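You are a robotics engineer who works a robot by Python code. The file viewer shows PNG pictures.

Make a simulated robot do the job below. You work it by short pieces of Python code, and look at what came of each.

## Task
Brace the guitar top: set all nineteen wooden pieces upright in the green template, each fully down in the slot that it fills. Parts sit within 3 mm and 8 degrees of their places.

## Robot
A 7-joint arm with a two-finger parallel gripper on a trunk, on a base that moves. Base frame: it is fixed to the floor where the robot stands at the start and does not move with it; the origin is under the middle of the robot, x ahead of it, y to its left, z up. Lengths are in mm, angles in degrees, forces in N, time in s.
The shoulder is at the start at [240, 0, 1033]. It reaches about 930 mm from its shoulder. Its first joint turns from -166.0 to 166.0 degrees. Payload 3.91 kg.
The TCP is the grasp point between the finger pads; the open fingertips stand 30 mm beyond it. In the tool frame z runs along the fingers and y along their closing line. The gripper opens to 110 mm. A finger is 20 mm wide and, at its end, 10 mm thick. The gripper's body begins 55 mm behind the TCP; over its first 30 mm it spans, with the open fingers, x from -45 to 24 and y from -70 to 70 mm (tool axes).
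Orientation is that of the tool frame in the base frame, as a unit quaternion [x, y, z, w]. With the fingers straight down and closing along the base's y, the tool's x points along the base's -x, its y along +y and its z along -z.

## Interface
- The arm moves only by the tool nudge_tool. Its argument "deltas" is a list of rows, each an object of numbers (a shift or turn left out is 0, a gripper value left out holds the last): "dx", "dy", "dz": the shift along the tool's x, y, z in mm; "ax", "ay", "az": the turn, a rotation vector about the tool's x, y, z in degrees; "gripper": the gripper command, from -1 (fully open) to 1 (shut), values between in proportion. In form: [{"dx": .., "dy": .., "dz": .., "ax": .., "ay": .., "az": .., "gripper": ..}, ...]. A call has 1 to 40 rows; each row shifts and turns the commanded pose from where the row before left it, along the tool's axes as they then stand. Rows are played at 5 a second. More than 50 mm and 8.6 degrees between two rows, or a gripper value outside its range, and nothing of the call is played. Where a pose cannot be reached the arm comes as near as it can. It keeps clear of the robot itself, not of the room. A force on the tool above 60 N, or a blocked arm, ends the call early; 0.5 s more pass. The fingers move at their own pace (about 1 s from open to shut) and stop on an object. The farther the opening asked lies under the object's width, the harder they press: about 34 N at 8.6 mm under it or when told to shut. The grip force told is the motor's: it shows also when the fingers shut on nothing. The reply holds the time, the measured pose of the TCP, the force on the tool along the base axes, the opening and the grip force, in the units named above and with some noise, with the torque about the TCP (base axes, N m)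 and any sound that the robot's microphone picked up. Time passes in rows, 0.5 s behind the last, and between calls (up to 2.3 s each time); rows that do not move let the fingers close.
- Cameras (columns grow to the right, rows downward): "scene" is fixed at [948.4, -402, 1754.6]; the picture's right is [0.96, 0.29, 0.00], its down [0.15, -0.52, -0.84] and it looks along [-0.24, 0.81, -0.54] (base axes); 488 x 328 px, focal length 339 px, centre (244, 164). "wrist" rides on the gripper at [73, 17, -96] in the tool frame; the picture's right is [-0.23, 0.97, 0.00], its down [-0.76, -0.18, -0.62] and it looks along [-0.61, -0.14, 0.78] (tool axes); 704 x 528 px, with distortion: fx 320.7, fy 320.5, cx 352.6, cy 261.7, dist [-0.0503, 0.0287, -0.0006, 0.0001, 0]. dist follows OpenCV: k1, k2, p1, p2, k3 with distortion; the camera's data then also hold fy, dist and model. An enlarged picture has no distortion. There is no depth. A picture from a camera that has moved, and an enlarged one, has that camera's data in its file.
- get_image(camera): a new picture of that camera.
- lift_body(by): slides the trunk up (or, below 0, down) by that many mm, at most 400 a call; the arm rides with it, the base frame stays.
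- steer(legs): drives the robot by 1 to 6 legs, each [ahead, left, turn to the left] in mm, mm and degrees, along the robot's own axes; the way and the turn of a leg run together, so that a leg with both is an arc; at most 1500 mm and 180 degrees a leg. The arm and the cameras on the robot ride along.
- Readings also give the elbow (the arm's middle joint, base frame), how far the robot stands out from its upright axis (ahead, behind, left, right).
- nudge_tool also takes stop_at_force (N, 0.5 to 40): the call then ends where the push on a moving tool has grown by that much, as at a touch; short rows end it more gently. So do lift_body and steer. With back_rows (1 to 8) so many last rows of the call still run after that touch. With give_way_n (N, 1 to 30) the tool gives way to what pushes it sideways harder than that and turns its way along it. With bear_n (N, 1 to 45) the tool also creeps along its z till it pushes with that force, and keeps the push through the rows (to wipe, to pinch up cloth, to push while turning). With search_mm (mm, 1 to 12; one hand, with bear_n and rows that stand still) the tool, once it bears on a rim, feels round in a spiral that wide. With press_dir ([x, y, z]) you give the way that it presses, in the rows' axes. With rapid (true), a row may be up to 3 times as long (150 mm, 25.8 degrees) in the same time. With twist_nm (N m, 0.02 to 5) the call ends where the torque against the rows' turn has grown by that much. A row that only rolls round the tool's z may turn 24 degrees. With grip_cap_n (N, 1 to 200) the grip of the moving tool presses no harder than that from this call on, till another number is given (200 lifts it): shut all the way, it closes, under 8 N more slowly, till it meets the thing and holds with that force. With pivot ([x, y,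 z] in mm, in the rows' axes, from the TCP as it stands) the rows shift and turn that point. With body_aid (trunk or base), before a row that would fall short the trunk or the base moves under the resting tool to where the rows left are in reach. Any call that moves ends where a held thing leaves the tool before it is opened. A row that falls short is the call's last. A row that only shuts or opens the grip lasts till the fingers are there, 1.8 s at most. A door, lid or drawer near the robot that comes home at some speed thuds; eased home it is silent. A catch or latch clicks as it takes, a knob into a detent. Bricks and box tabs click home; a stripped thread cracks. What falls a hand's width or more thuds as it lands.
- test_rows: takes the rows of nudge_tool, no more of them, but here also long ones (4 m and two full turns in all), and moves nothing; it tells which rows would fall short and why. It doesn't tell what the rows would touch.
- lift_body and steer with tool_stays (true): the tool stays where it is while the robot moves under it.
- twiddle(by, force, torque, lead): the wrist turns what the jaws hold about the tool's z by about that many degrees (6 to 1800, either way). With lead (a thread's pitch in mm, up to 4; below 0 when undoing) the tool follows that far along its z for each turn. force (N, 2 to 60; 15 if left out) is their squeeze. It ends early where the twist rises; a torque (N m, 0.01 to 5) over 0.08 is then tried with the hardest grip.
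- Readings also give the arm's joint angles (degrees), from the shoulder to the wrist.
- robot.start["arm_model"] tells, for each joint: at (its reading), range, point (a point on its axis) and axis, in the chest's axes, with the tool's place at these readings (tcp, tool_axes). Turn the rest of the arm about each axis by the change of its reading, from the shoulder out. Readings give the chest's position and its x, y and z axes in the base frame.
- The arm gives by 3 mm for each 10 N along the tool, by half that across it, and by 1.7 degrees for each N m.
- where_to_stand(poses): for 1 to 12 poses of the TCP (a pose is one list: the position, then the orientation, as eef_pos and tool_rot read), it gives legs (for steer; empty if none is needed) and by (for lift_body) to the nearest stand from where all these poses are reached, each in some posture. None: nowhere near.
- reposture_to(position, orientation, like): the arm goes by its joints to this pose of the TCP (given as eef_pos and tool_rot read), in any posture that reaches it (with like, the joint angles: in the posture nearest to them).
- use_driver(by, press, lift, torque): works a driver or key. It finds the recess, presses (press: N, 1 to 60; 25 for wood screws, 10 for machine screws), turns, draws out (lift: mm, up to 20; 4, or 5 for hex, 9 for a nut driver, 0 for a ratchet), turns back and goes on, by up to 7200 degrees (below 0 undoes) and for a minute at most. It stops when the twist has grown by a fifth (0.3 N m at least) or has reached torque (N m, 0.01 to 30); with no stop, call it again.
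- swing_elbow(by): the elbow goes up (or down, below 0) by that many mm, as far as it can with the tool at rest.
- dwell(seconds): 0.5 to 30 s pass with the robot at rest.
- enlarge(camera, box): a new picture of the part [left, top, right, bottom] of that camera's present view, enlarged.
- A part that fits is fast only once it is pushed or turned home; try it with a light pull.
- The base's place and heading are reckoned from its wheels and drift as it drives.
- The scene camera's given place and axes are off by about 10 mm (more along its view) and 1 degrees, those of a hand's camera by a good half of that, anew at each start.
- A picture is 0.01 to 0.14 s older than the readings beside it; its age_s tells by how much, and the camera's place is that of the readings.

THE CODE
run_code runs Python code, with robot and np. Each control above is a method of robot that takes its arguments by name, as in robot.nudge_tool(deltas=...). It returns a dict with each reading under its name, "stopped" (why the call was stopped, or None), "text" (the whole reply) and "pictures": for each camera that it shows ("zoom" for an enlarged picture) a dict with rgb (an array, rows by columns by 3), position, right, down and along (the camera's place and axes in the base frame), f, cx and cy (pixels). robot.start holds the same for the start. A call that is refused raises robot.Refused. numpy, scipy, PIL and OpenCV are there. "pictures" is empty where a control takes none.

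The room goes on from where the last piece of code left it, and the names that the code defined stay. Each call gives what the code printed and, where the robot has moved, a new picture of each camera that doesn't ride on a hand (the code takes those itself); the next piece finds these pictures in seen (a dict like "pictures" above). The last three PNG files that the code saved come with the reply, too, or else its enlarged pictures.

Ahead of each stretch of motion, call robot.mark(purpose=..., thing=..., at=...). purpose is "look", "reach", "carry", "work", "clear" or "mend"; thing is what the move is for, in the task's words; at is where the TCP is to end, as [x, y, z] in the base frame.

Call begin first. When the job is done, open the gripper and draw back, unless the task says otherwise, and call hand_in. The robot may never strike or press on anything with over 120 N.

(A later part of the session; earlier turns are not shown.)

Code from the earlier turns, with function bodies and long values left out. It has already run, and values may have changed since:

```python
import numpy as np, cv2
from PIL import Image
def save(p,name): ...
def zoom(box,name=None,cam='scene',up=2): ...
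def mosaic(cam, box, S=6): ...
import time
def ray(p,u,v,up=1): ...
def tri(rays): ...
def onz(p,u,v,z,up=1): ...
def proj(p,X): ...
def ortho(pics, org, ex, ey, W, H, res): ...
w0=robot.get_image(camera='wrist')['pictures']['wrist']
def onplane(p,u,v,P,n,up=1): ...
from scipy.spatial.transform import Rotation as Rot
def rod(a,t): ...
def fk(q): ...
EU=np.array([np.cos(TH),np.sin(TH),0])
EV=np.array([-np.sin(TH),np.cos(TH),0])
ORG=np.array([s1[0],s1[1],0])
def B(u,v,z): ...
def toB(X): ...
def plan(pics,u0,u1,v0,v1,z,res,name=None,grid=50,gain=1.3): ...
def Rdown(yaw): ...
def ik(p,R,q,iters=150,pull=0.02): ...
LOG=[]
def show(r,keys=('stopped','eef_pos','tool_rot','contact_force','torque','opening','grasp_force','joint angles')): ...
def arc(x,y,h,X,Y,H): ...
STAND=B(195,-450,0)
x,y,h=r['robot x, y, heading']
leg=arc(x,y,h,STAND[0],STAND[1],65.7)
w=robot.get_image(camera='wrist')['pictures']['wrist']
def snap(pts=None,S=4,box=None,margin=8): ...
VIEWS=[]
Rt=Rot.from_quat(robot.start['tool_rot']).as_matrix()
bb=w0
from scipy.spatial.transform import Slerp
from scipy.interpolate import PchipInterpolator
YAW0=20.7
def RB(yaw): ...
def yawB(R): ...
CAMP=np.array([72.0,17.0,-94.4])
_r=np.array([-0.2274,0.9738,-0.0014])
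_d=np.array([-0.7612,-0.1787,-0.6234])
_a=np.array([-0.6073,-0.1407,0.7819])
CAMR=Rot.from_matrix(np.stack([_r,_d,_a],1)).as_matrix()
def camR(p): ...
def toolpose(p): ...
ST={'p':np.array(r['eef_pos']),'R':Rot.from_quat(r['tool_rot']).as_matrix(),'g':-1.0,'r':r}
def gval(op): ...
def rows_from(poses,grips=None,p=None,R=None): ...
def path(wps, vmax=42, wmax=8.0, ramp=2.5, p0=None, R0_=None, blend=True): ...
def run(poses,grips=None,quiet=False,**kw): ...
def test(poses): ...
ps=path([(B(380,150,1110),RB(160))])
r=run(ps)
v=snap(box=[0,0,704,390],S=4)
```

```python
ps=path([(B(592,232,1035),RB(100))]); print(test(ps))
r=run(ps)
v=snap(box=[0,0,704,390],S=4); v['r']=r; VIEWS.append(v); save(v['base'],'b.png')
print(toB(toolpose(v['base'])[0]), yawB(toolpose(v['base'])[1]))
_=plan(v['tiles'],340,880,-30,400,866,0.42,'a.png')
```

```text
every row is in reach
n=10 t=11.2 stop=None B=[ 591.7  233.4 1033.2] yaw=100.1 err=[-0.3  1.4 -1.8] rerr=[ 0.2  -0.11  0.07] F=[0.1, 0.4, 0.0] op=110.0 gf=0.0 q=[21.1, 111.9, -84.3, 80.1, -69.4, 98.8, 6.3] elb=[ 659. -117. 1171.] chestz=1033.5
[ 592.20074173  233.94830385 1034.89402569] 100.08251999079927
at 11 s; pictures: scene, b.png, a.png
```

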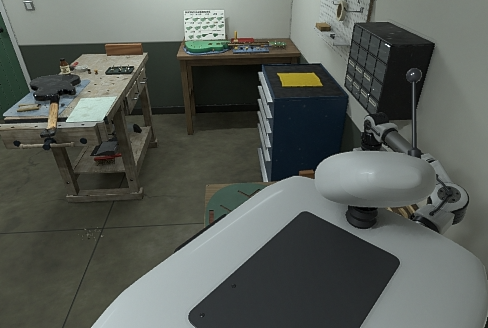

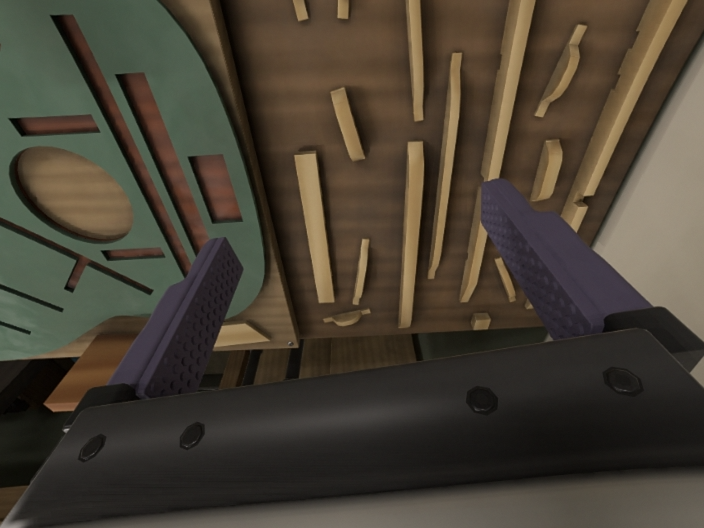

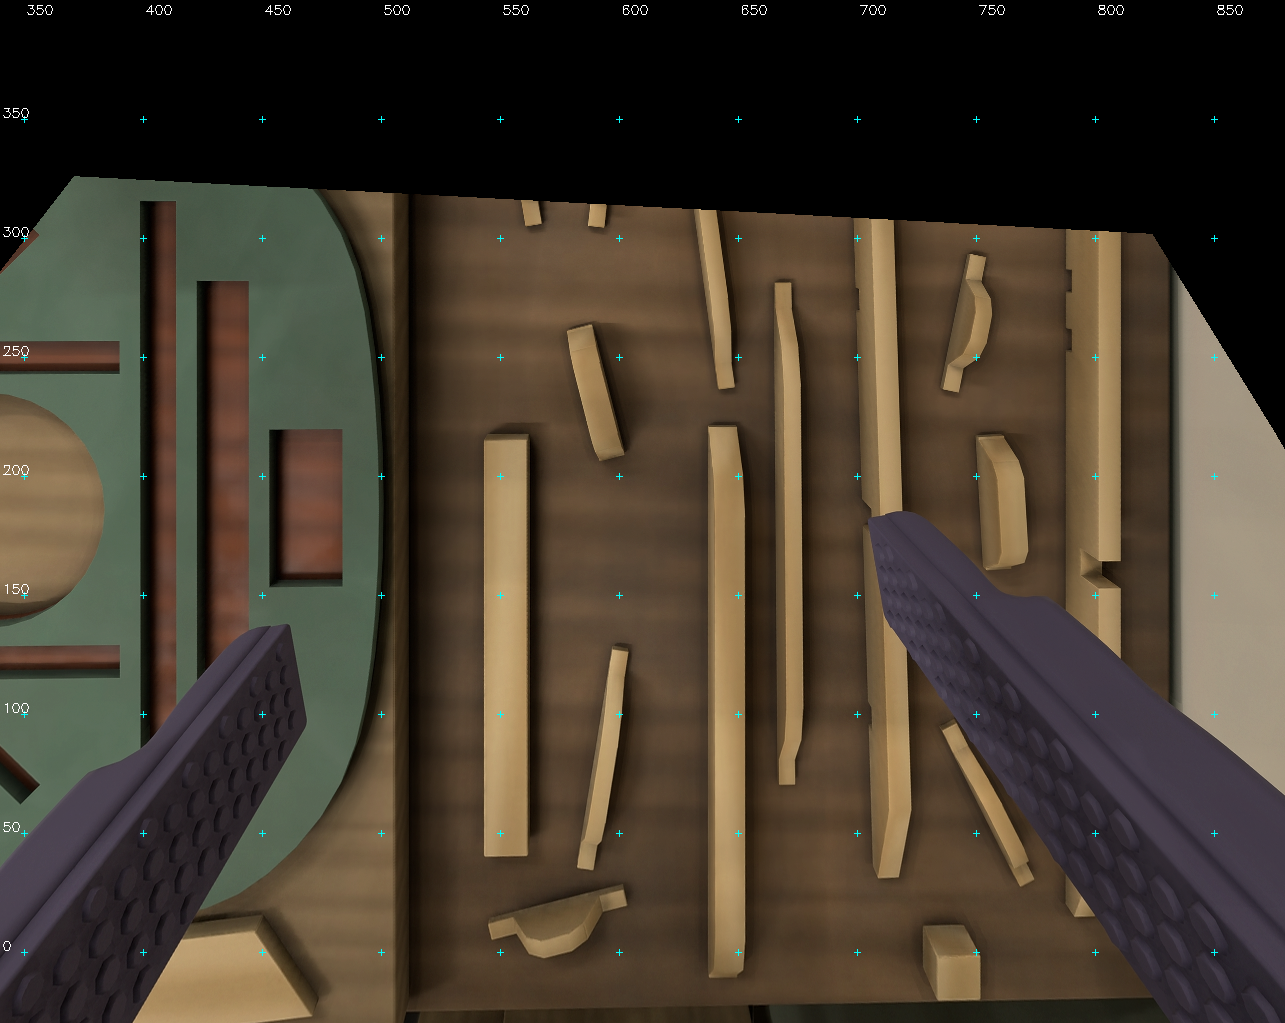

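```python
ref=None
for i in range(4):
    r=robot.dwell(seconds=0.5)
    z=robot.enlarge(camera='wrist',box=[290,80,407,168])['pictures']['zoom']
    g=cv2.cvtColor(z['rgb'],cv2.COLOR_RGB2GRAY).astype(np.float32)
    if ref is None: ref=g
    sh=cv2.phaseCorrelate(ref,g)
    p,R=toolpose(z)
    print(r['t'],toB(r['eef_pos']).round(1),toB(p).round(2),np.degrees(Rot.from_matrix(R@ST['R'].T).as_rotvec()).round(3),r['tool_rot'],np.round(sh[0],2),r['robot x, y, heading'],r['chest position'],r['contact_force'])
```

```text
11.7 [ 591.7  233.2 1033.3] [ 592.24  233.78 1034.95] [0.28  0.017 0.101] [0.494, 0.869, 0.002, -0.001] [-0.  0.] [952.5, -60.1, 65.3] [1009.4, 68.9, 1033.5] [0.3, 0.2, 0.6]
12.2 [ 591.7  233.2 1033.3] [ 592.25  233.77 1034.96] [0.272 0.014 0.103] [0.494, 0.869, 0.002, -0.001] [ 0.1  -0.07] [952.5, -60.1, 65.3] [1009.4, 68.9, 1033.5] [0.6, -1.2, 0.0]
12.7 [ 591.7  233.2 1033.3] [ 592.25  233.77 1034.96] [0.272 0.014 0.103] [0.494, 0.869, 0.002, -0.001] [ 0.08 -0.09] [952.5, -60.1, 65.3] [1009.4, 68.9, 1033.5] [-0.4, -0.4, -0.3]
13.2 [ 591.7  233.2 1033.3] [ 592.25  233.77 1034.96] [0.272 0.014 0.103] [0.494, 0.869, 0.002, -0.001] [ 0.11 -0.09] [952.5, -60.1, 65.3] [1009.4, 68.9, 1033.5] [-0.5, 0.4, -0.3]
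at 13 s; pictures: scene, 103_zoom.png, 105_zoom.png, 107_zoom.png
```

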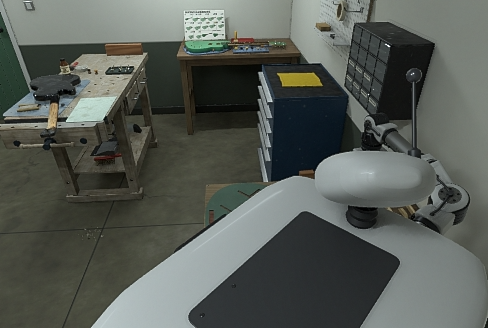

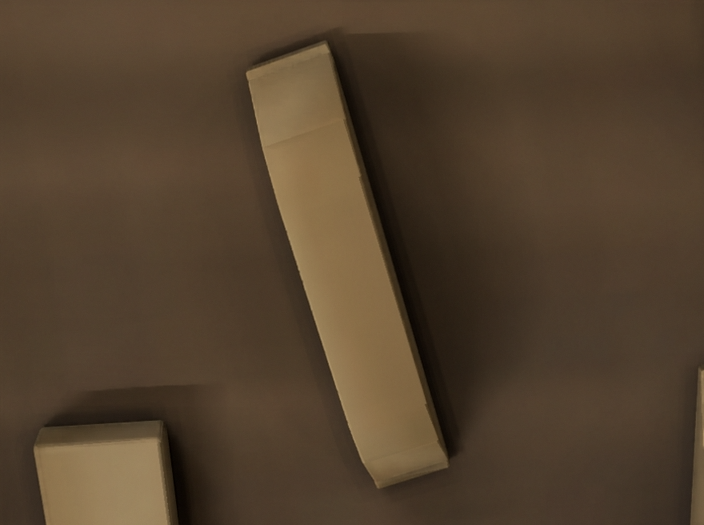

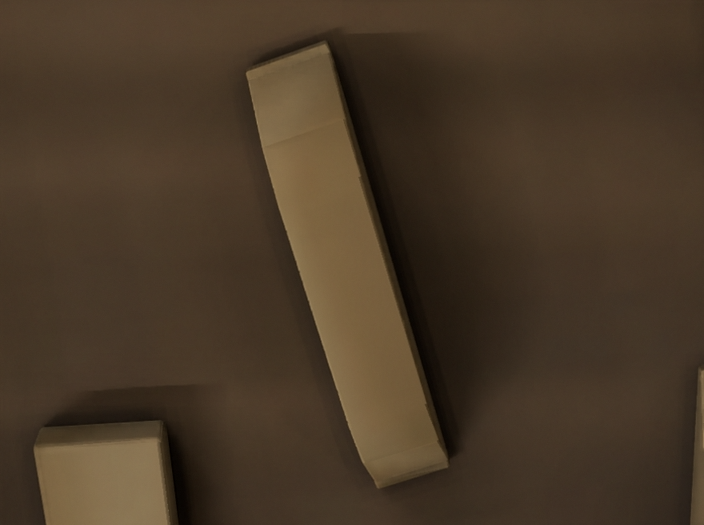

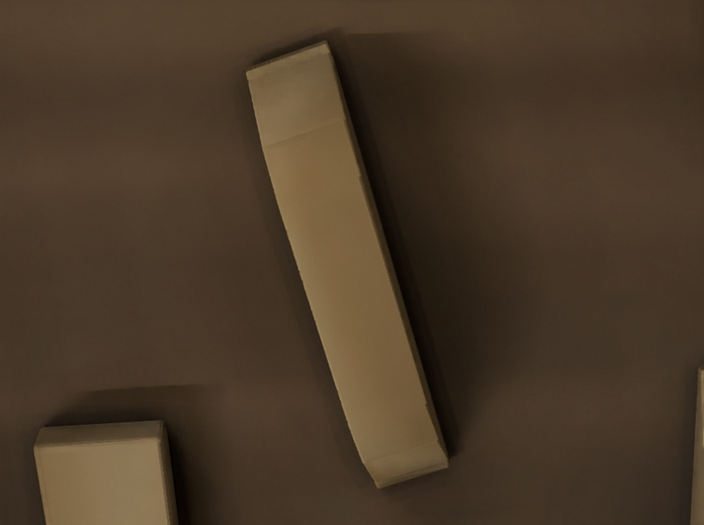

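```python
_=zoom([150,130,290,260],'a.png',cam='wrist',up=2)
_=zoom([440,110,620,260],'b.png',cam='wrist',up=2)
_=zoom([300,220,440,340],'c.png',cam='wrist',up=2)
```

```text
at 13 s; pictures: a.png, b.png, c.png
```

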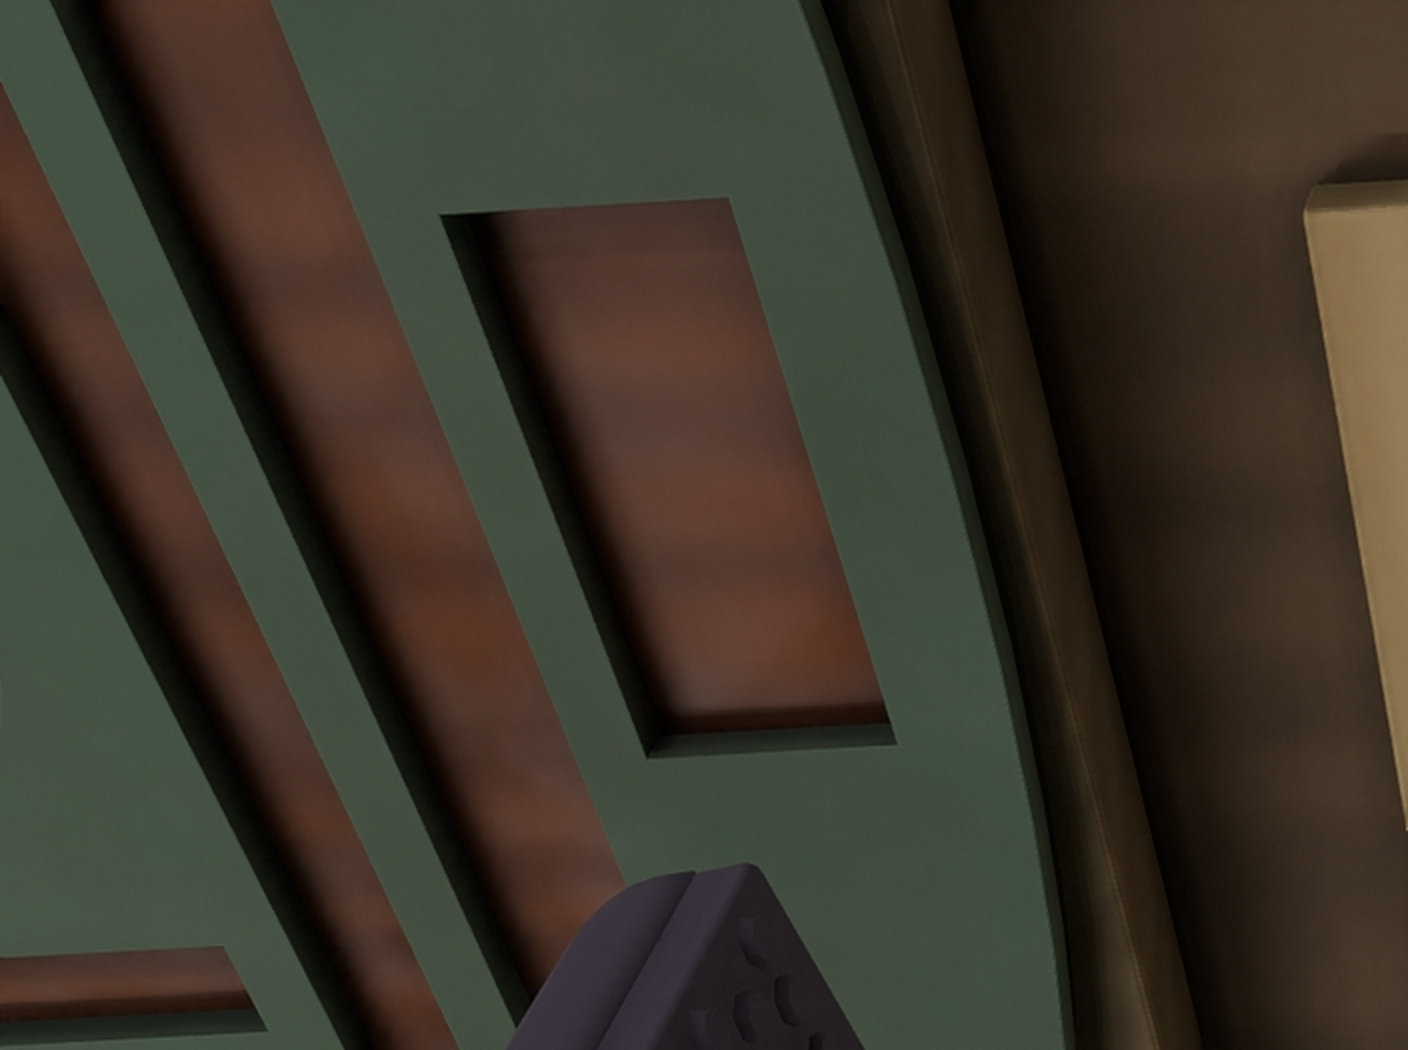

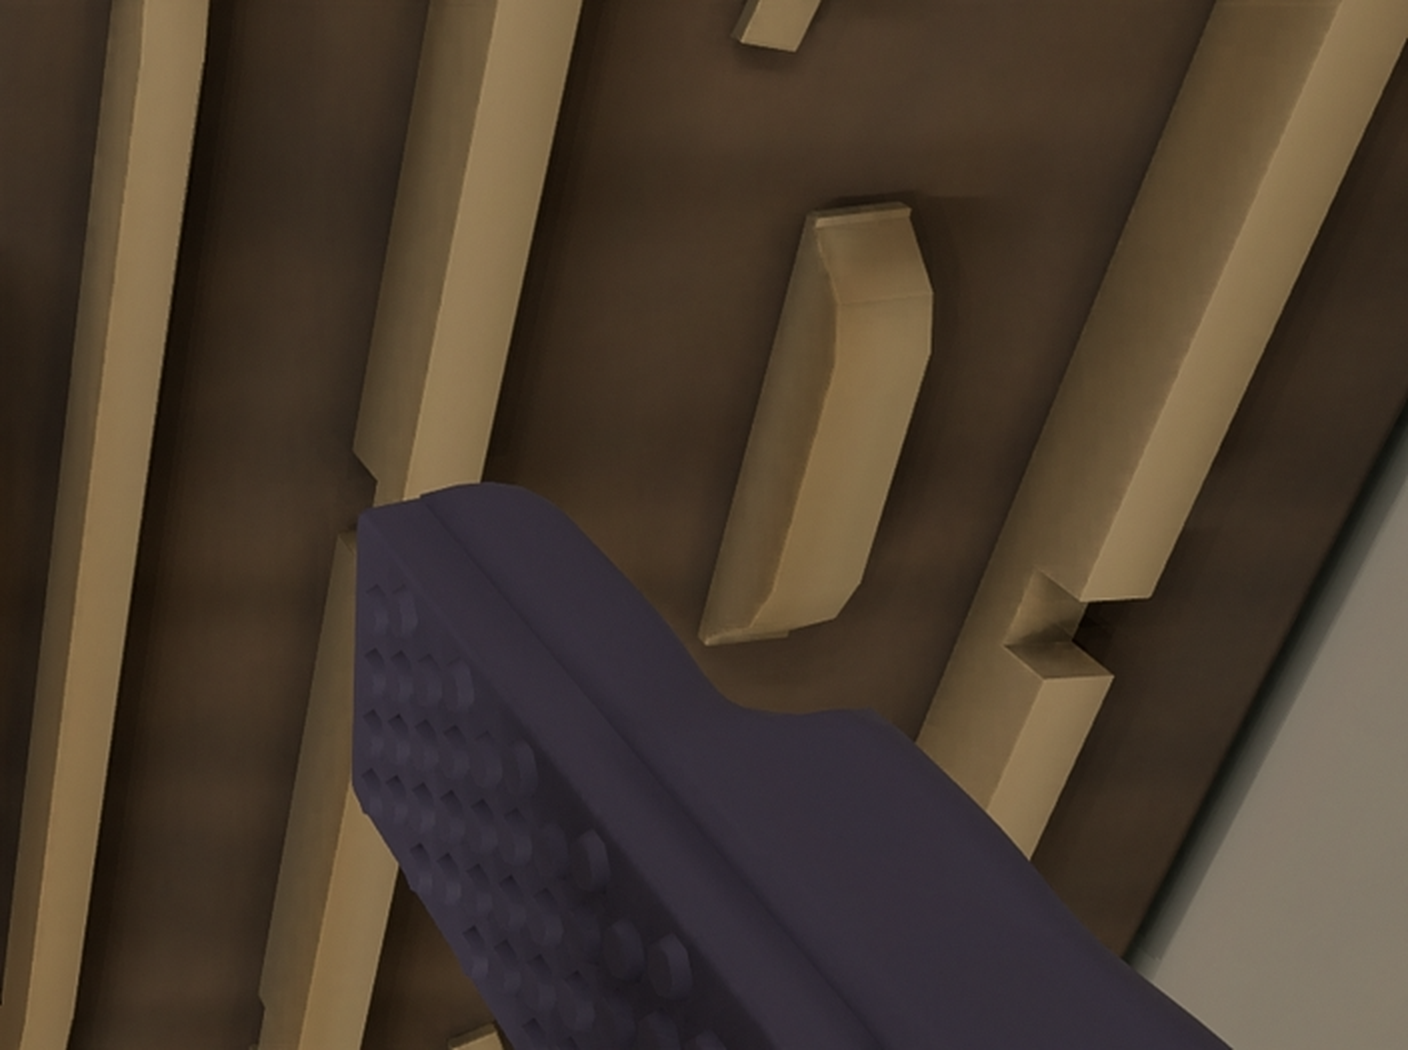

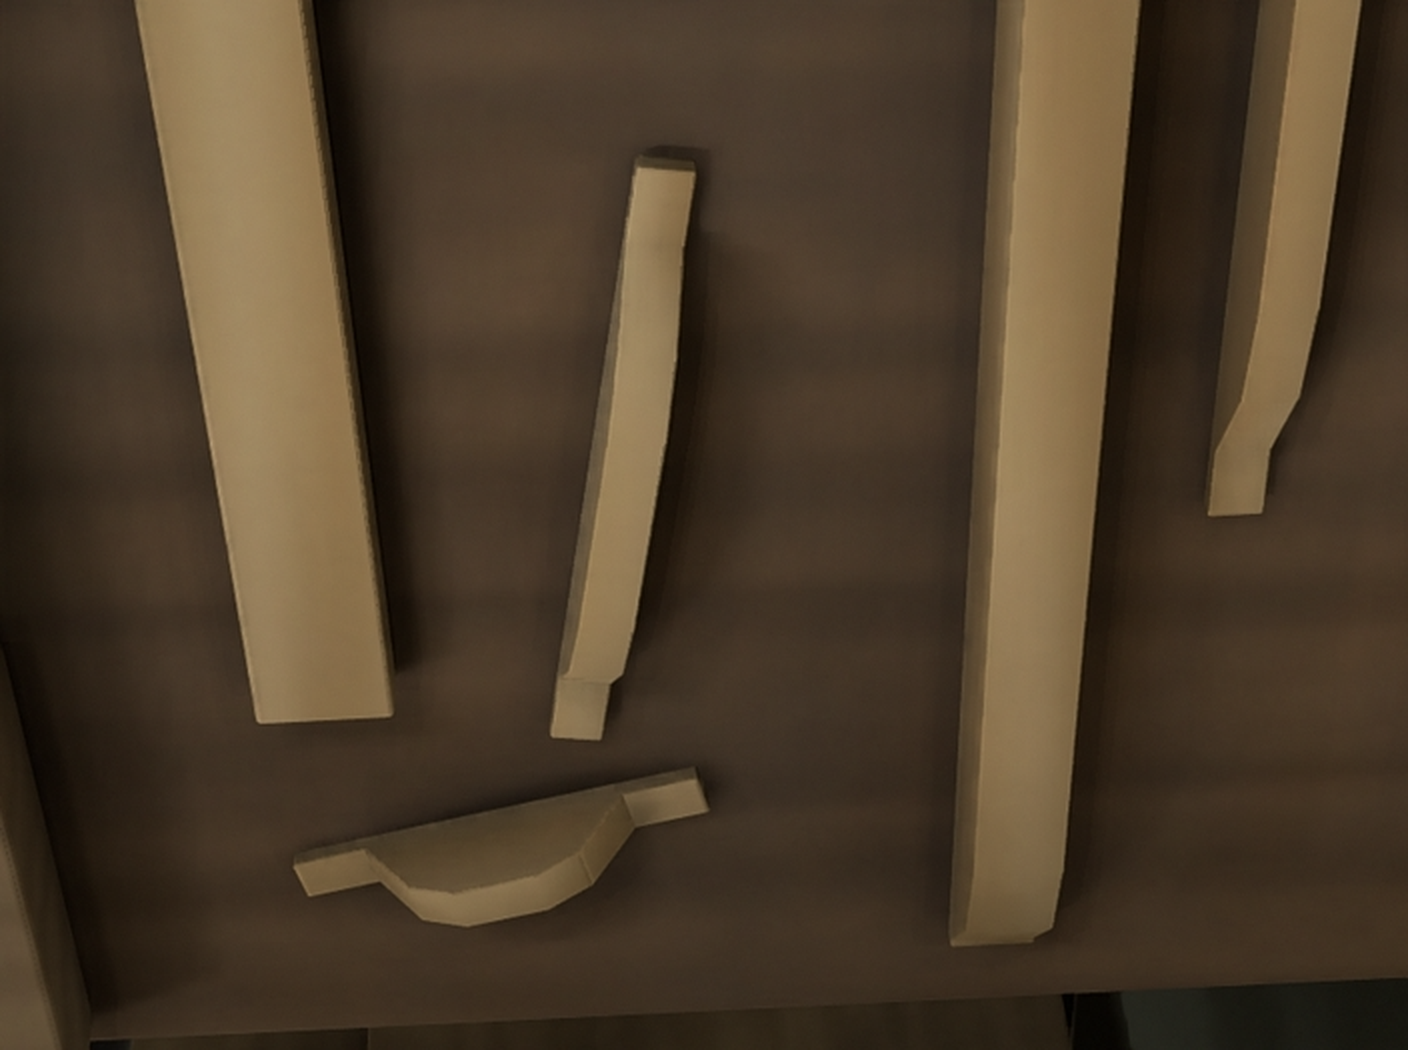

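```python
from scipy.optimize import least_squares
from scipy.ndimage import gaussian_filter1d, map_coordinates
def px(x,y): return np.array([-30+0.45*x,470-0.45*y])
def rect_from(c):
    c=np.array([px(*q) for q in c]); ctr=c.mean(0)
    e1=(c[1]-c[0]+c[2]-c[3])/2; e2=(c[3]-c[0]+c[2]-c[1])/2
    if np.linalg.norm(e1)<np.linalg.norm(e2): e1,e2=e2,e1
    return [ctr[0],ctr[1],np.degrees(np.arctan2(e1[1],e1[0]))%180,np.linalg.norm(e1),np.linalg.norm(e2)]
SL={
'tail':rect_from([(91,526),(129,526),(129,693),(91,693)]),
'cleatA':rect_from([(224,580),(253,609),(224,638),(195,609)]),
'cleatB':rect_from([(437,579),(466,608),(437,637),(408,608)]),
'X1':rect_from([(303,974),(319,990),(928,380),(912,364)]),
'X2':rect_from([(342,284),(358,268),(931,833),(915,848)]),
'shN':rect_from([(868,467),(995,467),(995,494),(868,494)]),
'shS':rect_from([(870,718),(997,718),(997,745),(870,745)]),
'trans':rect_from([(1011,352),(1040,352),(1044,860),(1015,860)]),
'pop':rect_from([(1058,418),(1101,418),(1104,794),(1061,794)]),
'neck':rect_from([(1119,540),(1180,540),(1181,670),(1120,670)])}
def branch(e1,e2,x1,x2):
    e=(px(*e1)+px(*e2))/2; x=(px(*x1)+px(*x2))/2; d=x-e
    return [e[0],e[1],np.degrees(np.arctan2(d[1],d[0])),np.linalg.norm(d),np.linalg.norm(px(*e1)-px(*e2))]
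BR={ # free end, direction toward the X brace, open length, width
'toneL':branch((181,475),(193,463),(505,773),(493,786)),
'toneS':branch((196,706),(208,694),(396,881),(384,893)),
'fSm':branch((548,964),(560,952),(458,851),(446,863)),
'fSl':branch((678,890),(690,878),(560,750),(548,762)),
'fSs':branch((729,817),(741,829),(806,739),(818,752)),
'fNs':branch((727,397),(739,385),(815,462),(803,474)),
'fNl':branch((675,325),(688,337),(546,456),(558,469)),
'fNm':branch((542,252),(554,264),(443,355),(455,367))}
BP=[px(497,496),px(577,537),px(577,678),px(498,720)]
NS=list(SL);NB_=list(BR)
def pack(): return np.r_[np.concatenate([SL[k] for k in NS]),np.concatenate([BR[k] for k in NB_]),np.ravel(BP)]
def geom(g):
    polys={}
    for i,k in enumerate(NS):
        cu,cv,a,L,W=g[5*i:5*i+5]; e=np.array([np.cos(np.radians(a)),np.sin(np.radians(a))]); n=np.array([-e[1],e[0]]); c=np.array([cu,cv])
        polys[k]=np.array([c-e*L/2-n*W/2,c+e*L/2-n*W/2,c+e*L/2+n*W/2,c-e*L/2+n*W/2])
    o=5*len(NS)
    for i,k in enumerate(NB_):
        cu,cv,a,L,W=g[o+5*i:o+5*i+5]; e=np.array([np.cos(np.radians(a)),np.sin(np.radians(a))]); n=np.array([-e[1],e[0]]); c=np.array([cu,cv])
        polys[k]=np.array([c-n*W/2,c+e*L-n*W/2,c+e*L+n*W/2,c+n*W/2])
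    polys['bridge']=g[o+5*len(NB_):].reshape(4,2)[::-1]
    return polys
def edges(g):
    P=geom(g); A=np.concatenate([P[k] for k in P]); Bq=np.concatenate([np.roll(P[k],-1,0) for k in P])
    d=Bq-A; L=np.linalg.norm(d,axis=1); e=d/L[:,None]; n=np.stack([-e[:,1],e[:,0]],1) # inward (ccw polygons)
    return A,e,n,L,[(k,j) for k in P for j in range(4)]
G=pack()
def samples(g,step=4):
    A,e,n,L,nm=edges(g); P=geom(g); out=[]
    for i,(k,j) in enumerate(nm):
        if k in BR and j==1: continue
        m=max(2,int((L[i]-4)/step)+1)
        for t in np.linspace(2.2,L[i]-2.2,m):
            q=A[i]+e[i]*t
            if any(kk!=k and cv2.pointPolygonTest(P[kk].astype(np.float32),(float(q[0]),float(q[1])),True)>-2.5 for kk in P): continue
            out.append((i,t))
    return np.array(out)
CAL=np.zeros(7)  # dt(3, camera frame), dr(3, deg), focal scale
ZT=893.0
MB=np.stack([EU,EV,[0,0,1.]],1)
def camB(p,cal=None,dv=None):
    # corrected camera pose in bench frame
    cal=CAL if cal is None else cal
    R=camR(p); C=np.array(p['position'])+R@cal[:3]; R=R@Rot.from_rotvec(np.radians(cal[3:6])).as_matrix()
    C=MB.T@(C-ORG); R=MB.T@R
    if dv is not None: C=C+dv[:3]; R=Rot.from_rotvec(np.radians(dv[3:6])).as_matrix()@R
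    return C,R
def vcam(v,cal=None): return camB(v['base'],cal,v.get('dv'))
def sample_view(v,X,order=1):
    # X: (...,3) bench points -> colours from the best tile (nan where none)
    C,R=vcam(v); d=(X-C)@R; xy=d[...,:2]/d[...,2:]*(1+CAL[6])
    out=np.full(X.shape,np.nan,np.float32); best=np.zeros(X.shape[:-1])
    for p in v['tiles']:
        u=p['cx']+p['f']*xy[...,0]; w=p['cy']+p['f']*xy[...,1]; h_,w_=p['rgb'].shape[:2]
        m=np.minimum(np.minimum(u-2,w_-3-u),np.minimum(w-2,h_-3-w))*(d[...,2]>0)
        m=np.where(m>0,m+p['f'],0)
        sel=m>best
        if sel.any():
            for c in range(3): out[...,c][sel]=map_coordinates(p['rgb'][...,c].astype(np.float32),[w[sel],u[sel]],order=order)
            best[sel]=m[sel]
    return out
def measure(v,win=2.0,skip=()):
    A,e,n,L,nm=edges(G); S_=samples(G); idx=S_[:,0].astype(int)
    keep=np.array([nm[i][0] not in skip for i in idx]); S_=S_[keep]; idx=idx[keep]
    Q=A[idx]+e[idx]*S_[:,1:2]
    ds=0.05; s=np.arange(-win-0.8,win+0.8,ds); tt=np.linspace(-0.8,0.8,5)
    X=Q[:,None,None]+n[idx][:,None,None]*s[None,:,None,None]+e[idx][:,None,None]*tt[None,None,:,None]
    X=np.concatenate([X,np.full(X.shape[:-1]+(1,),ZT)],-1)
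    col=sample_view(v,X).mean(2); C,R=vcam(v); obs=[]
    for k in range(len(idx)):
        c=col[k]
        if np.isnan(c).any(): continue
        o=c[:12].mean(0)
        if not(o[1]>o[0]*1.08 and o[1]>o[2]*1.05 and o[1]>35): continue
        dist=np.linalg.norm(np.r_[Q[k],ZT]-C); sig=max(1.2,dist/1500/ds*0.7)
        gr=np.linalg.norm(gaussian_filter1d(c,sig,axis=0,order=1),axis=1)
        thr=max(0.3*gr.max(),7/(2.5*sig))
        pk=[j for j in range(12,len(s)-8) if gr[j]>=thr and gr[j]>=gr[j-1] and gr[j]>gr[j+1]]
        if not pk: continue
        j=pk[0]; ins=c[min(j+int(3*sig),len(s)-1)]
        if ins[1]>o[1]*1.05 or ins[2]>ins[1]*1.1: continue
        off=s[j]+ds*0.5*(gr[j-1]-gr[j+1])/(gr[j-1]-2*gr[j]+gr[j+1])
        d=R.T@(np.r_[Q[k]+n[idx[k]]*off,ZT]-C); obs.append((idx[k],d[0]/d[2]*(1+CAL[6]),d[1]/d[2]*(1+CAL[6]),dist))
    v['obs']=np.array(obs).reshape(-1,4); return v['obs']
def resid_view(v,E,cal,dv,zt):
    A,e,n,L,nm=E; ob=v['obs']; C,R=camB(v['base'],cal,dv)
    d=np.c_[ob[:,1:3]/(1+cal[6]),np.ones(len(ob))]@R.T; X=C+d*((zt-C[2])/d[:,2])[:,None]
    i=ob[:,0].astype(int); return ((X[:,:2]-A[i])*n[i]).sum(1)
def planv(v,u0,u1,v0,v1,z,res,name=None,grid=50,gain=1.4,draw=False):
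    uu,vv=np.meshgrid(u0+np.arange(int((u1-u0)/res))*res,v1-np.arange(int((v1-v0)/res))*res)
    im=np.nan_to_num(sample_view(v,np.stack([uu,vv,np.full(uu.shape,float(z))],-1)))
    im=np.ascontiguousarray(np.clip(im*gain,0,255).astype(np.uint8))
    if grid:
        for u in np.arange(np.ceil(u0/grid)*grid,u1,grid):
            x=int(round((u-u0)/res)); cv2.putText(im,str(int(u)),(x+2,14),0,0.45,(255,255,255),1)
            for w in np.arange(np.ceil(v0/grid)*grid,v1,grid): cv2.drawMarker(im,(x,int(round((v1-w)/res))),(0,255,255),cv2.MARKER_CROSS,7,1)
        for w in np.arange(np.ceil(v0/grid)*grid,v1,grid): cv2.putText(im,str(int(w)),(2,int(round((v1-w)/res))-2),0,0.45,(255,255,255),1)
    if draw:
        for k,P in geom(G).items(): cv2.polylines(im,[np.round(np.c_[(P[:,0]-u0)/res,(v1-P[:,1])/res]*16).astype(np.int32)],True,(255,255,0),1,cv2.LINE_AA,4)
    if name: Image.fromarray(im).save(name)
    return im
for i,nm_ in zip(range(3),'abc'): planv(VIEWS[i],250,520,60,340,ZT,0.3,nm_+'.png',draw=True)
```

```text
at 13 s; pictures: a.png, b.png, c.png
```

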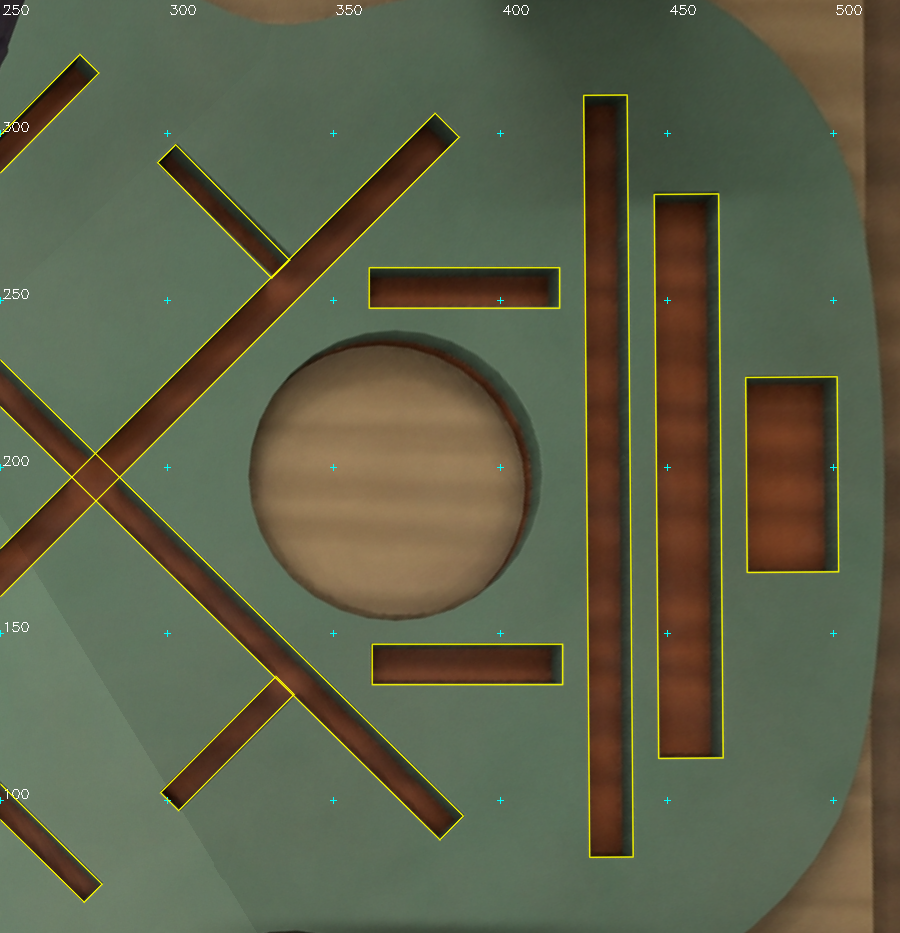

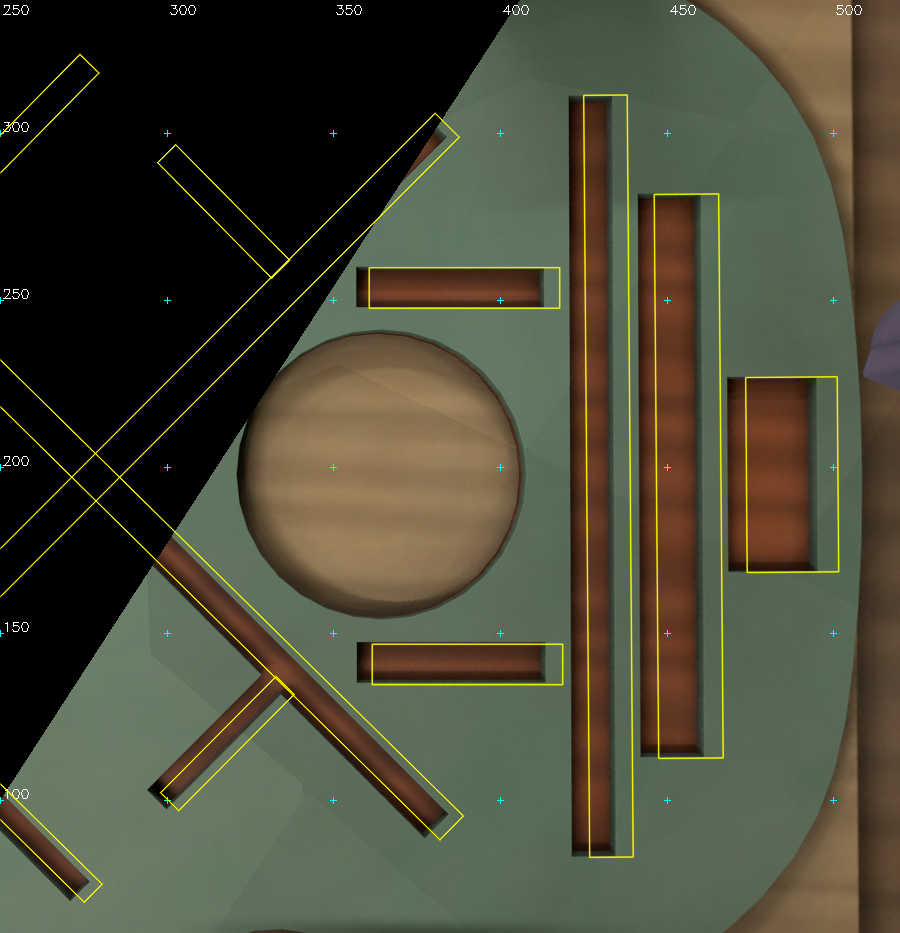

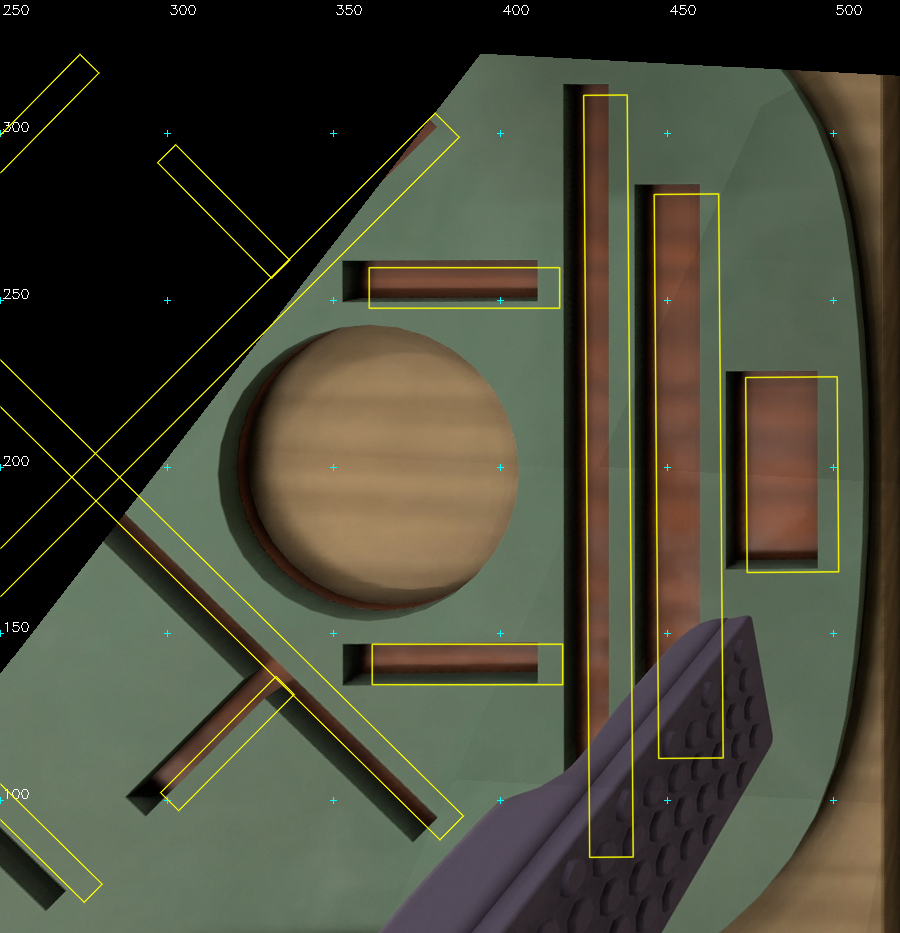

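```python
cor=np.array([[(584,95),(569,96),(563,84)],[(746,377),(727,377),(726,371)],[(839,572),(817,571),(818,569)],[(369,267),(357,267),(343,260)],[(372,685),(357,682),(343,685)],[(440,839),(428,835),(413,841)],[(161,792),(148,790),(126,796)]],float)
cuv=np.stack([250+0.3*cor[...,0],340-0.3*cor[...,1],np.full(cor.shape[:2],ZT)],-1)
for i in (1,2):
    v=VIEWS[i]; C,R=camB(v['base']); dirs=(cuv[:,i]-C)@R
    def f(dv):
        C,R=camB(v['base'],None,dv); d=dirs@R.T; X=C+d*((ZT-C[2])/d[:,2])[:,None]
        return np.r_[(X-cuv[:,0])[:,:2].ravel(),dv*0.01]
    s=least_squares(f,np.zeros(6)); v['dv']=s.x; print(s.x.round(2),np.abs(s.fun).max())
VIEWS[0]['dv']=np.zeros(6)
for v in VIEWS: print(len(measure(v,1.5)))
def BA(views,sp=0.3,sr=0.03,verbose=True,fixg=False,calprior=(5,5,5,.7,.7,.7,0.002)):
    global G,CAL,ZT
    vs=[v for v in views if len(v.get('obs',[]))>5]; ng=len(G); G0=G.copy()
    o=5*len(NS); gw=np.full(ng,1/30.); 
    for i in range(len(NB_)): gw[o+5*i+3]=10
    if fixg: gw[:]=50
    def f(x):
        g=x[:ng];cal=x[ng:ng+7];zt=x[ng+7];E=edges(g);out=[]
        for i,v in enumerate(vs):
            dv=x[ng+8+6*i:ng+14+6*i]; rr=resid_view(v,E,cal,dv,zt)/(0.03+v['obs'][:,3]/5000)
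            out+= [np.sign(rr)*np.sqrt(2*np.log1p(rr**2/2))*0.5, dv[:3]/sp,dv[3:]/sr]
        return np.concatenate(out+[(g-G0)*gw,cal/np.array(calprior),[(zt-893)/20]])
    x0=np.r_[G,CAL,ZT,np.concatenate([v.get('dv',np.zeros(6)) for v in vs])]
    s=least_squares(f,x0,x_scale='jac',max_nfev=60); x=s.x
    G=x[:ng].copy();CAL=x[ng:ng+7].copy();ZT=x[ng+7]
    for i,v in enumerate(vs):
        v['dv']=x[ng+8+6*i:ng+14+6*i].copy()
        rr=resid_view(v,edges(G),CAL,v['dv'],ZT)
        if verbose: print(i,len(rr),'mad',np.median(np.abs(rr)).round(3),'dv',v['dv'].round(2))
    cov=np.linalg.pinv(s.jac.T@s.jac); sd=np.sqrt(np.diag(cov))
    print('CAL',CAL.round(4),'sd',sd[ng:ng+7].round(3),'ZT',round(ZT,2),sd[ng+7].round(2))
t0=time.time(); BA(VIEWS,sp=5,sr=0.5); BA(VIEWS,sp=1,sr=0.1);BA(VIEWS,sp=.3,sr=0.03); print(time.time()-t0)
for v in VIEWS: measure(v,1.0)
BA(VIEWS)
def pg():
    for i,k in enumerate(NS+NB_): print(k,G[5*i:5*i+5].round(2))
    print(G[-8:].reshape(4,2).round(2))
pg()
```

```text
[-3.69  0.42  0.26 -0.17 -1.37  0.06] 0.6731946063478631
[ 3.17 -3.95 -1.65  0.3  -0.33  0.04] 0.45525367463432076
1084
426
411
0 1084 mad 0.015 dv [ 0.86 -0.43 -1.67  0.07  0.02 -0.03]
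1 426 mad 0.011 dv [ 0.43 -0.61  1.4   0.14  0.03  0.02]
2 411 mad 0.017 dv [-0.67 -0.31  0.22 -0.06 -0.17 -0.01]
CAL [-1.752   1.185   1.0113  0.0567  0.5131  0.4454  0.    ] sd [3.441e+00 4.093e+00 4.484e+00 2.680e-01 4.110e-01 4.750e-01 1.000e-03] ZT 895.1 6.9
0 1084 mad 0.016 dv [-0.12  0.04 -0.93 -0.03 -0.02 -0.02]
1 426 mad 0.011 dv [ 0.16 -0.26  1.27  0.01  0.05  0.03]
2 411 mad 0.017 dv [-0.    0.18 -0.34 -0.05 -0.06 -0.  ]
CAL [-1.2003e+00  3.2310e-01  2.0760e-01  6.1300e-02  5.4380e-01  5.7000e-01
 -1.0000e-04] sd [2.111e+00 3.357e+00 4.000e+00 6.100e-02 2.600e-01 3.230e-01 1.000e-03] ZT 893.03 5.22
0 1084 mad 0.018 dv [-0.05  0.04 -0.56 -0.03  0.01 -0.01]
1 426 mad 0.012 dv [ 0.04 -0.12  1.06 -0.01  0.    0.03]
2 411 mad 0.018 dv [ 0.02  0.08 -0.5  -0.02 -0.04 -0.02]
CAL [-1.5767e+00 -2.1820e-01 -1.0460e-01  6.5400e-02  6.0980e-01  4.9900e-01
  3.0000e-04] sd [1.005e+00 3.087e+00 3.825e+00 2.600e-02 1.300e-01 1.540e-01 1.000e-03] ZT 892.45 4.93
12.411861419677734
0 1097 mad 0.018 dv [-0.05  0.04 -0.55 -0.03  0.01 -0.01]
1 427 mad 0.011 dv [ 0.04 -0.11  1.06 -0.01  0.    0.03]
2 412 mad 0.017 dv [ 0.01  0.07 -0.5  -0.02 -0.04 -0.02]
CAL [-1.5908e+00 -2.0800e-01 -1.0670e-01  6.6400e-02  6.1080e-01  4.9670e-01
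  4.0000e-04] sd [1.005e+00 3.086e+00 3.825e+00 2.600e-02 1.300e-01 1.540e-01 1.000e-03] ZT 892.46 4.93
tail [ 15.69 200.24  90.02  76.87  17.19]
cleatA [ 67.45 200.26 134.94  19.19  19.18]
cleatB [163.88 200.28 134.93  19.17  19.18]
X1 [244.58 168.62  45.02 388.94  10.22]
X2 [253.34 223.18 135.01 364.2   10.22]
shN [386.55 256.97   0.    56.93  12.23]
shS [3.8660e+02 1.4365e+02 1.0000e-02 5.6930e+01 1.2230e+01]
trans [429.32 200.29  90.03 229.93  13.21]
pop [453.17 200.3   90.03 170.3   19.18]
neck [484.01 200.36  90.01  58.89  27.14]
toneL [ 50.42 264.35 -44.99 198.08   8.27]
toneS [ 57.52 158.86 -44.99 119.32   8.27]
fSm [216.62  42.06 135.05  64.59   8.2 ]
fSl [274.99  75.13 135.08  82.1    8.2 ]
fSs [297.96 102.53  45.    49.16   8.29]
fNs [297.97 298.18 -45.01  48.69   8.25]
fNl [ 274.88  325.53 -134.99   83.05    8.21]
fNm [ 214.73  355.79 -135.36   64.29    8.97]
[[191.08 251.1 ]
 [227.15 232.44]
 [227.18 168.07]
 [191.13 149.5 ]]
at 13 s; pictures: none, as the robot has not moved
```

```python
def side(ims,name):
    h=max(i.shape[0] for i in ims); ims=[np.pad(i,((0,h-i.shape[0]),(0,4),(0,0))) for i in ims]
    Image.fromarray(np.concatenate(ims,1)).save(name)
print([vcam(v)[0].round(1) for v in VIEWS])
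side([planv(VIEWS[i],535,615,-5,140,866,0.14,grid=10,gain=1.6) for i in (1,2)],'a.png')
side([planv(VIEWS[i],720,850,140,250,866,0.18,grid=10,gain=1.6) for i in (1,2)],'b.png')
side([planv(VIEWS[i],455,520,160,240,ZT,0.14,grid=10,gain=1.8) for i in (0,1,2)],'c.png')
```

```text
[array([ 127.7,   -4.2, 1304.1]), array([ 316.6,  191.4, 1203.9]), array([ 594.6,  307.8, 1129. ])]
at 13 s; pictures: a.png, b.png, c.png
```

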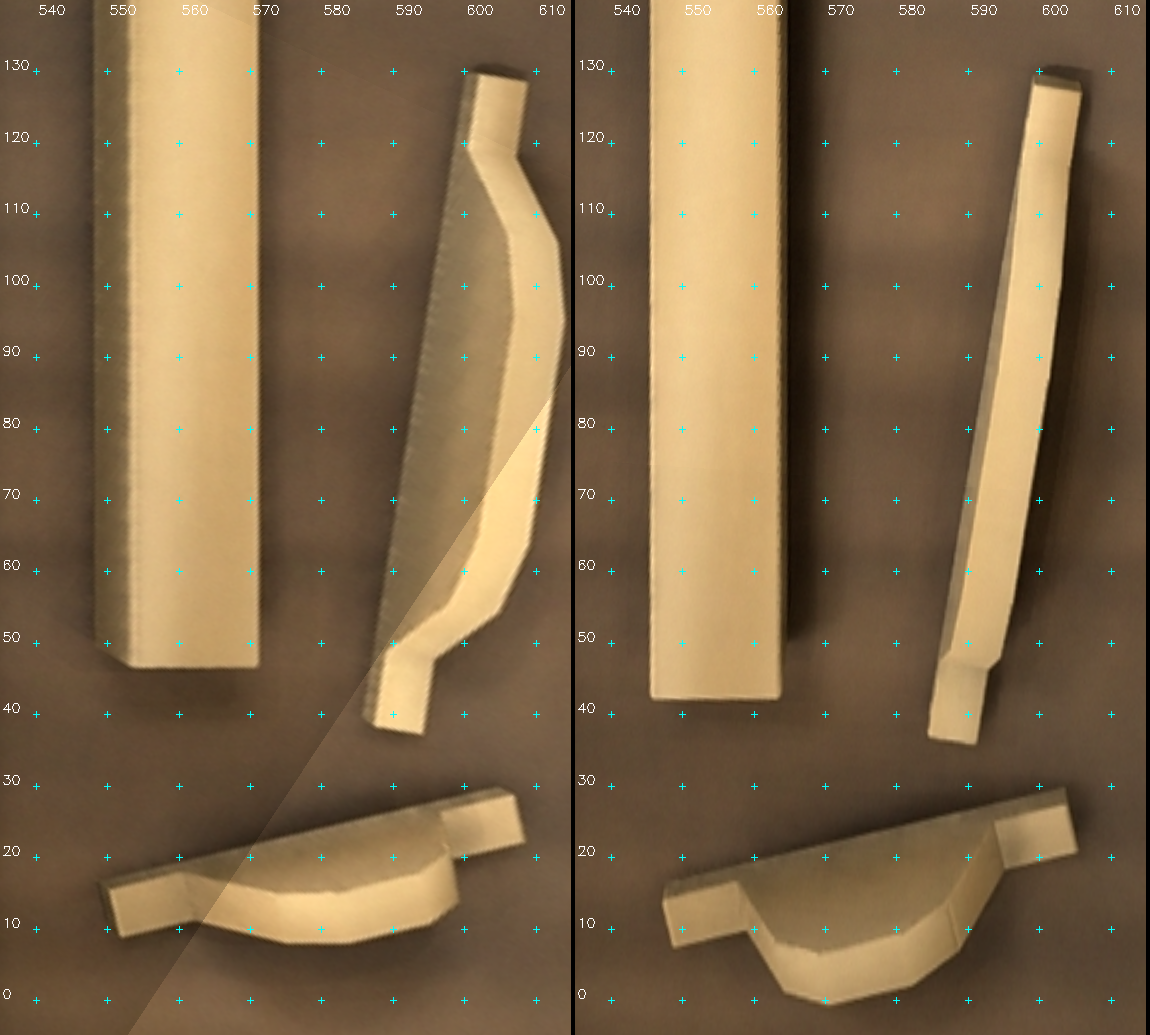

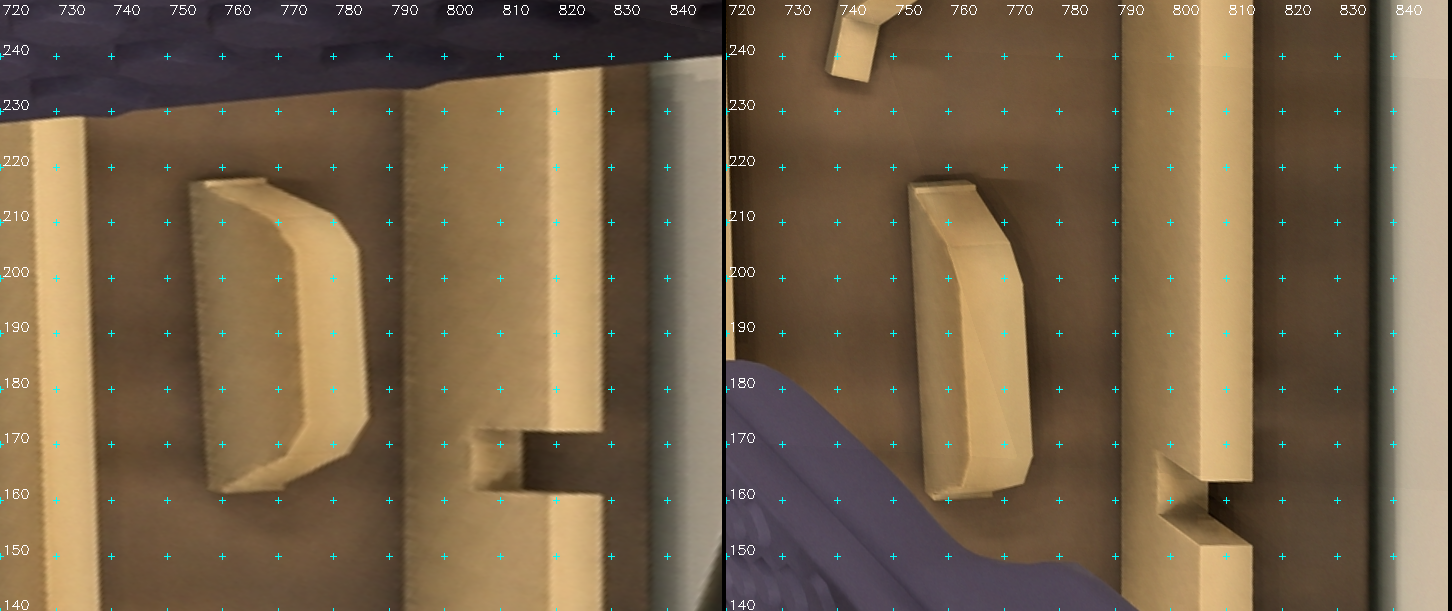

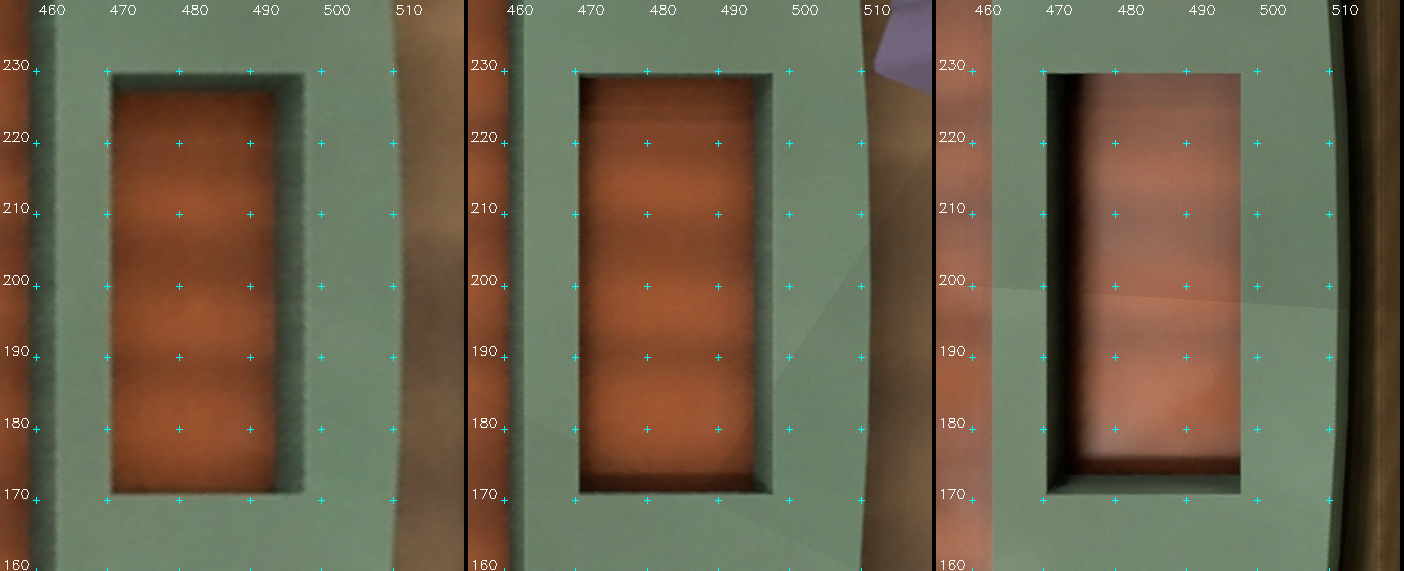

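```python
ZB=867.6; ZF=ZT-4.65
def tool_in_cam():
    # returns camera position and axes in the tool frame (calibrated)
    return CAMP+CAMR@CAL[:3], CAMR@Rot.from_rotvec(np.radians(CAL[3:6])).as_matrix()
def toolB(v):
    C,R=vcam(v); c,Rc=tool_in_cam(); Rt=R@Rc.T; return C-Rt@c,Rt
def overlay_tool(z,lines,name,up=2,gain=1.8):
    c,Rc=tool_in_cam(); im=cv2.resize(np.clip(z['rgb']*gain,0,255).astype(np.uint8),None,fx=up,fy=up,interpolation=cv2.INTER_CUBIC)
    for L in lines:
        d=(np.array(L,float)-c)@Rc; uv=d[:,:2]/d[:,2:]*z['f']*(1+CAL[6])+[z['cx'],z['cy']]; uv=(uv+0.5)*up-0.5
        cv2.polylines(im,[np.round(uv*16).astype(np.int32)],False,(255,255,0),1,cv2.LINE_AA,4)
    if name: Image.fromarray(im).save(name)
    return im
def padlines(h): return [[(10,s*h,-20),(10,s*h,30),(-10,s*h,30),(-10,s*h,-20)] for s in(1,-1)]+[[(10,s*h,30),(10,s*(h+10),30),(10,s*(h+10),0)] for s in(1,-1)]
zr=zoom([460,160,620,340],cam='wrist'); zl=zoom([110,220,280,400],cam='wrist')
overlay_tool(zr,padlines(55),'a.png');overlay_tool(zl,padlines(55),'b.png'); print(tool_in_cam())
```

```text
(array([ 72.58492142,  15.50303044, -94.35152785]), array([[-0.2275316 , -0.75994828, -0.60885794],
       [ 0.97365283, -0.18727644, -0.13010651],
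       [-0.01515053, -0.62241959,  0.7825371 ]]))
at 13 s; pictures: a.png, b.png
```

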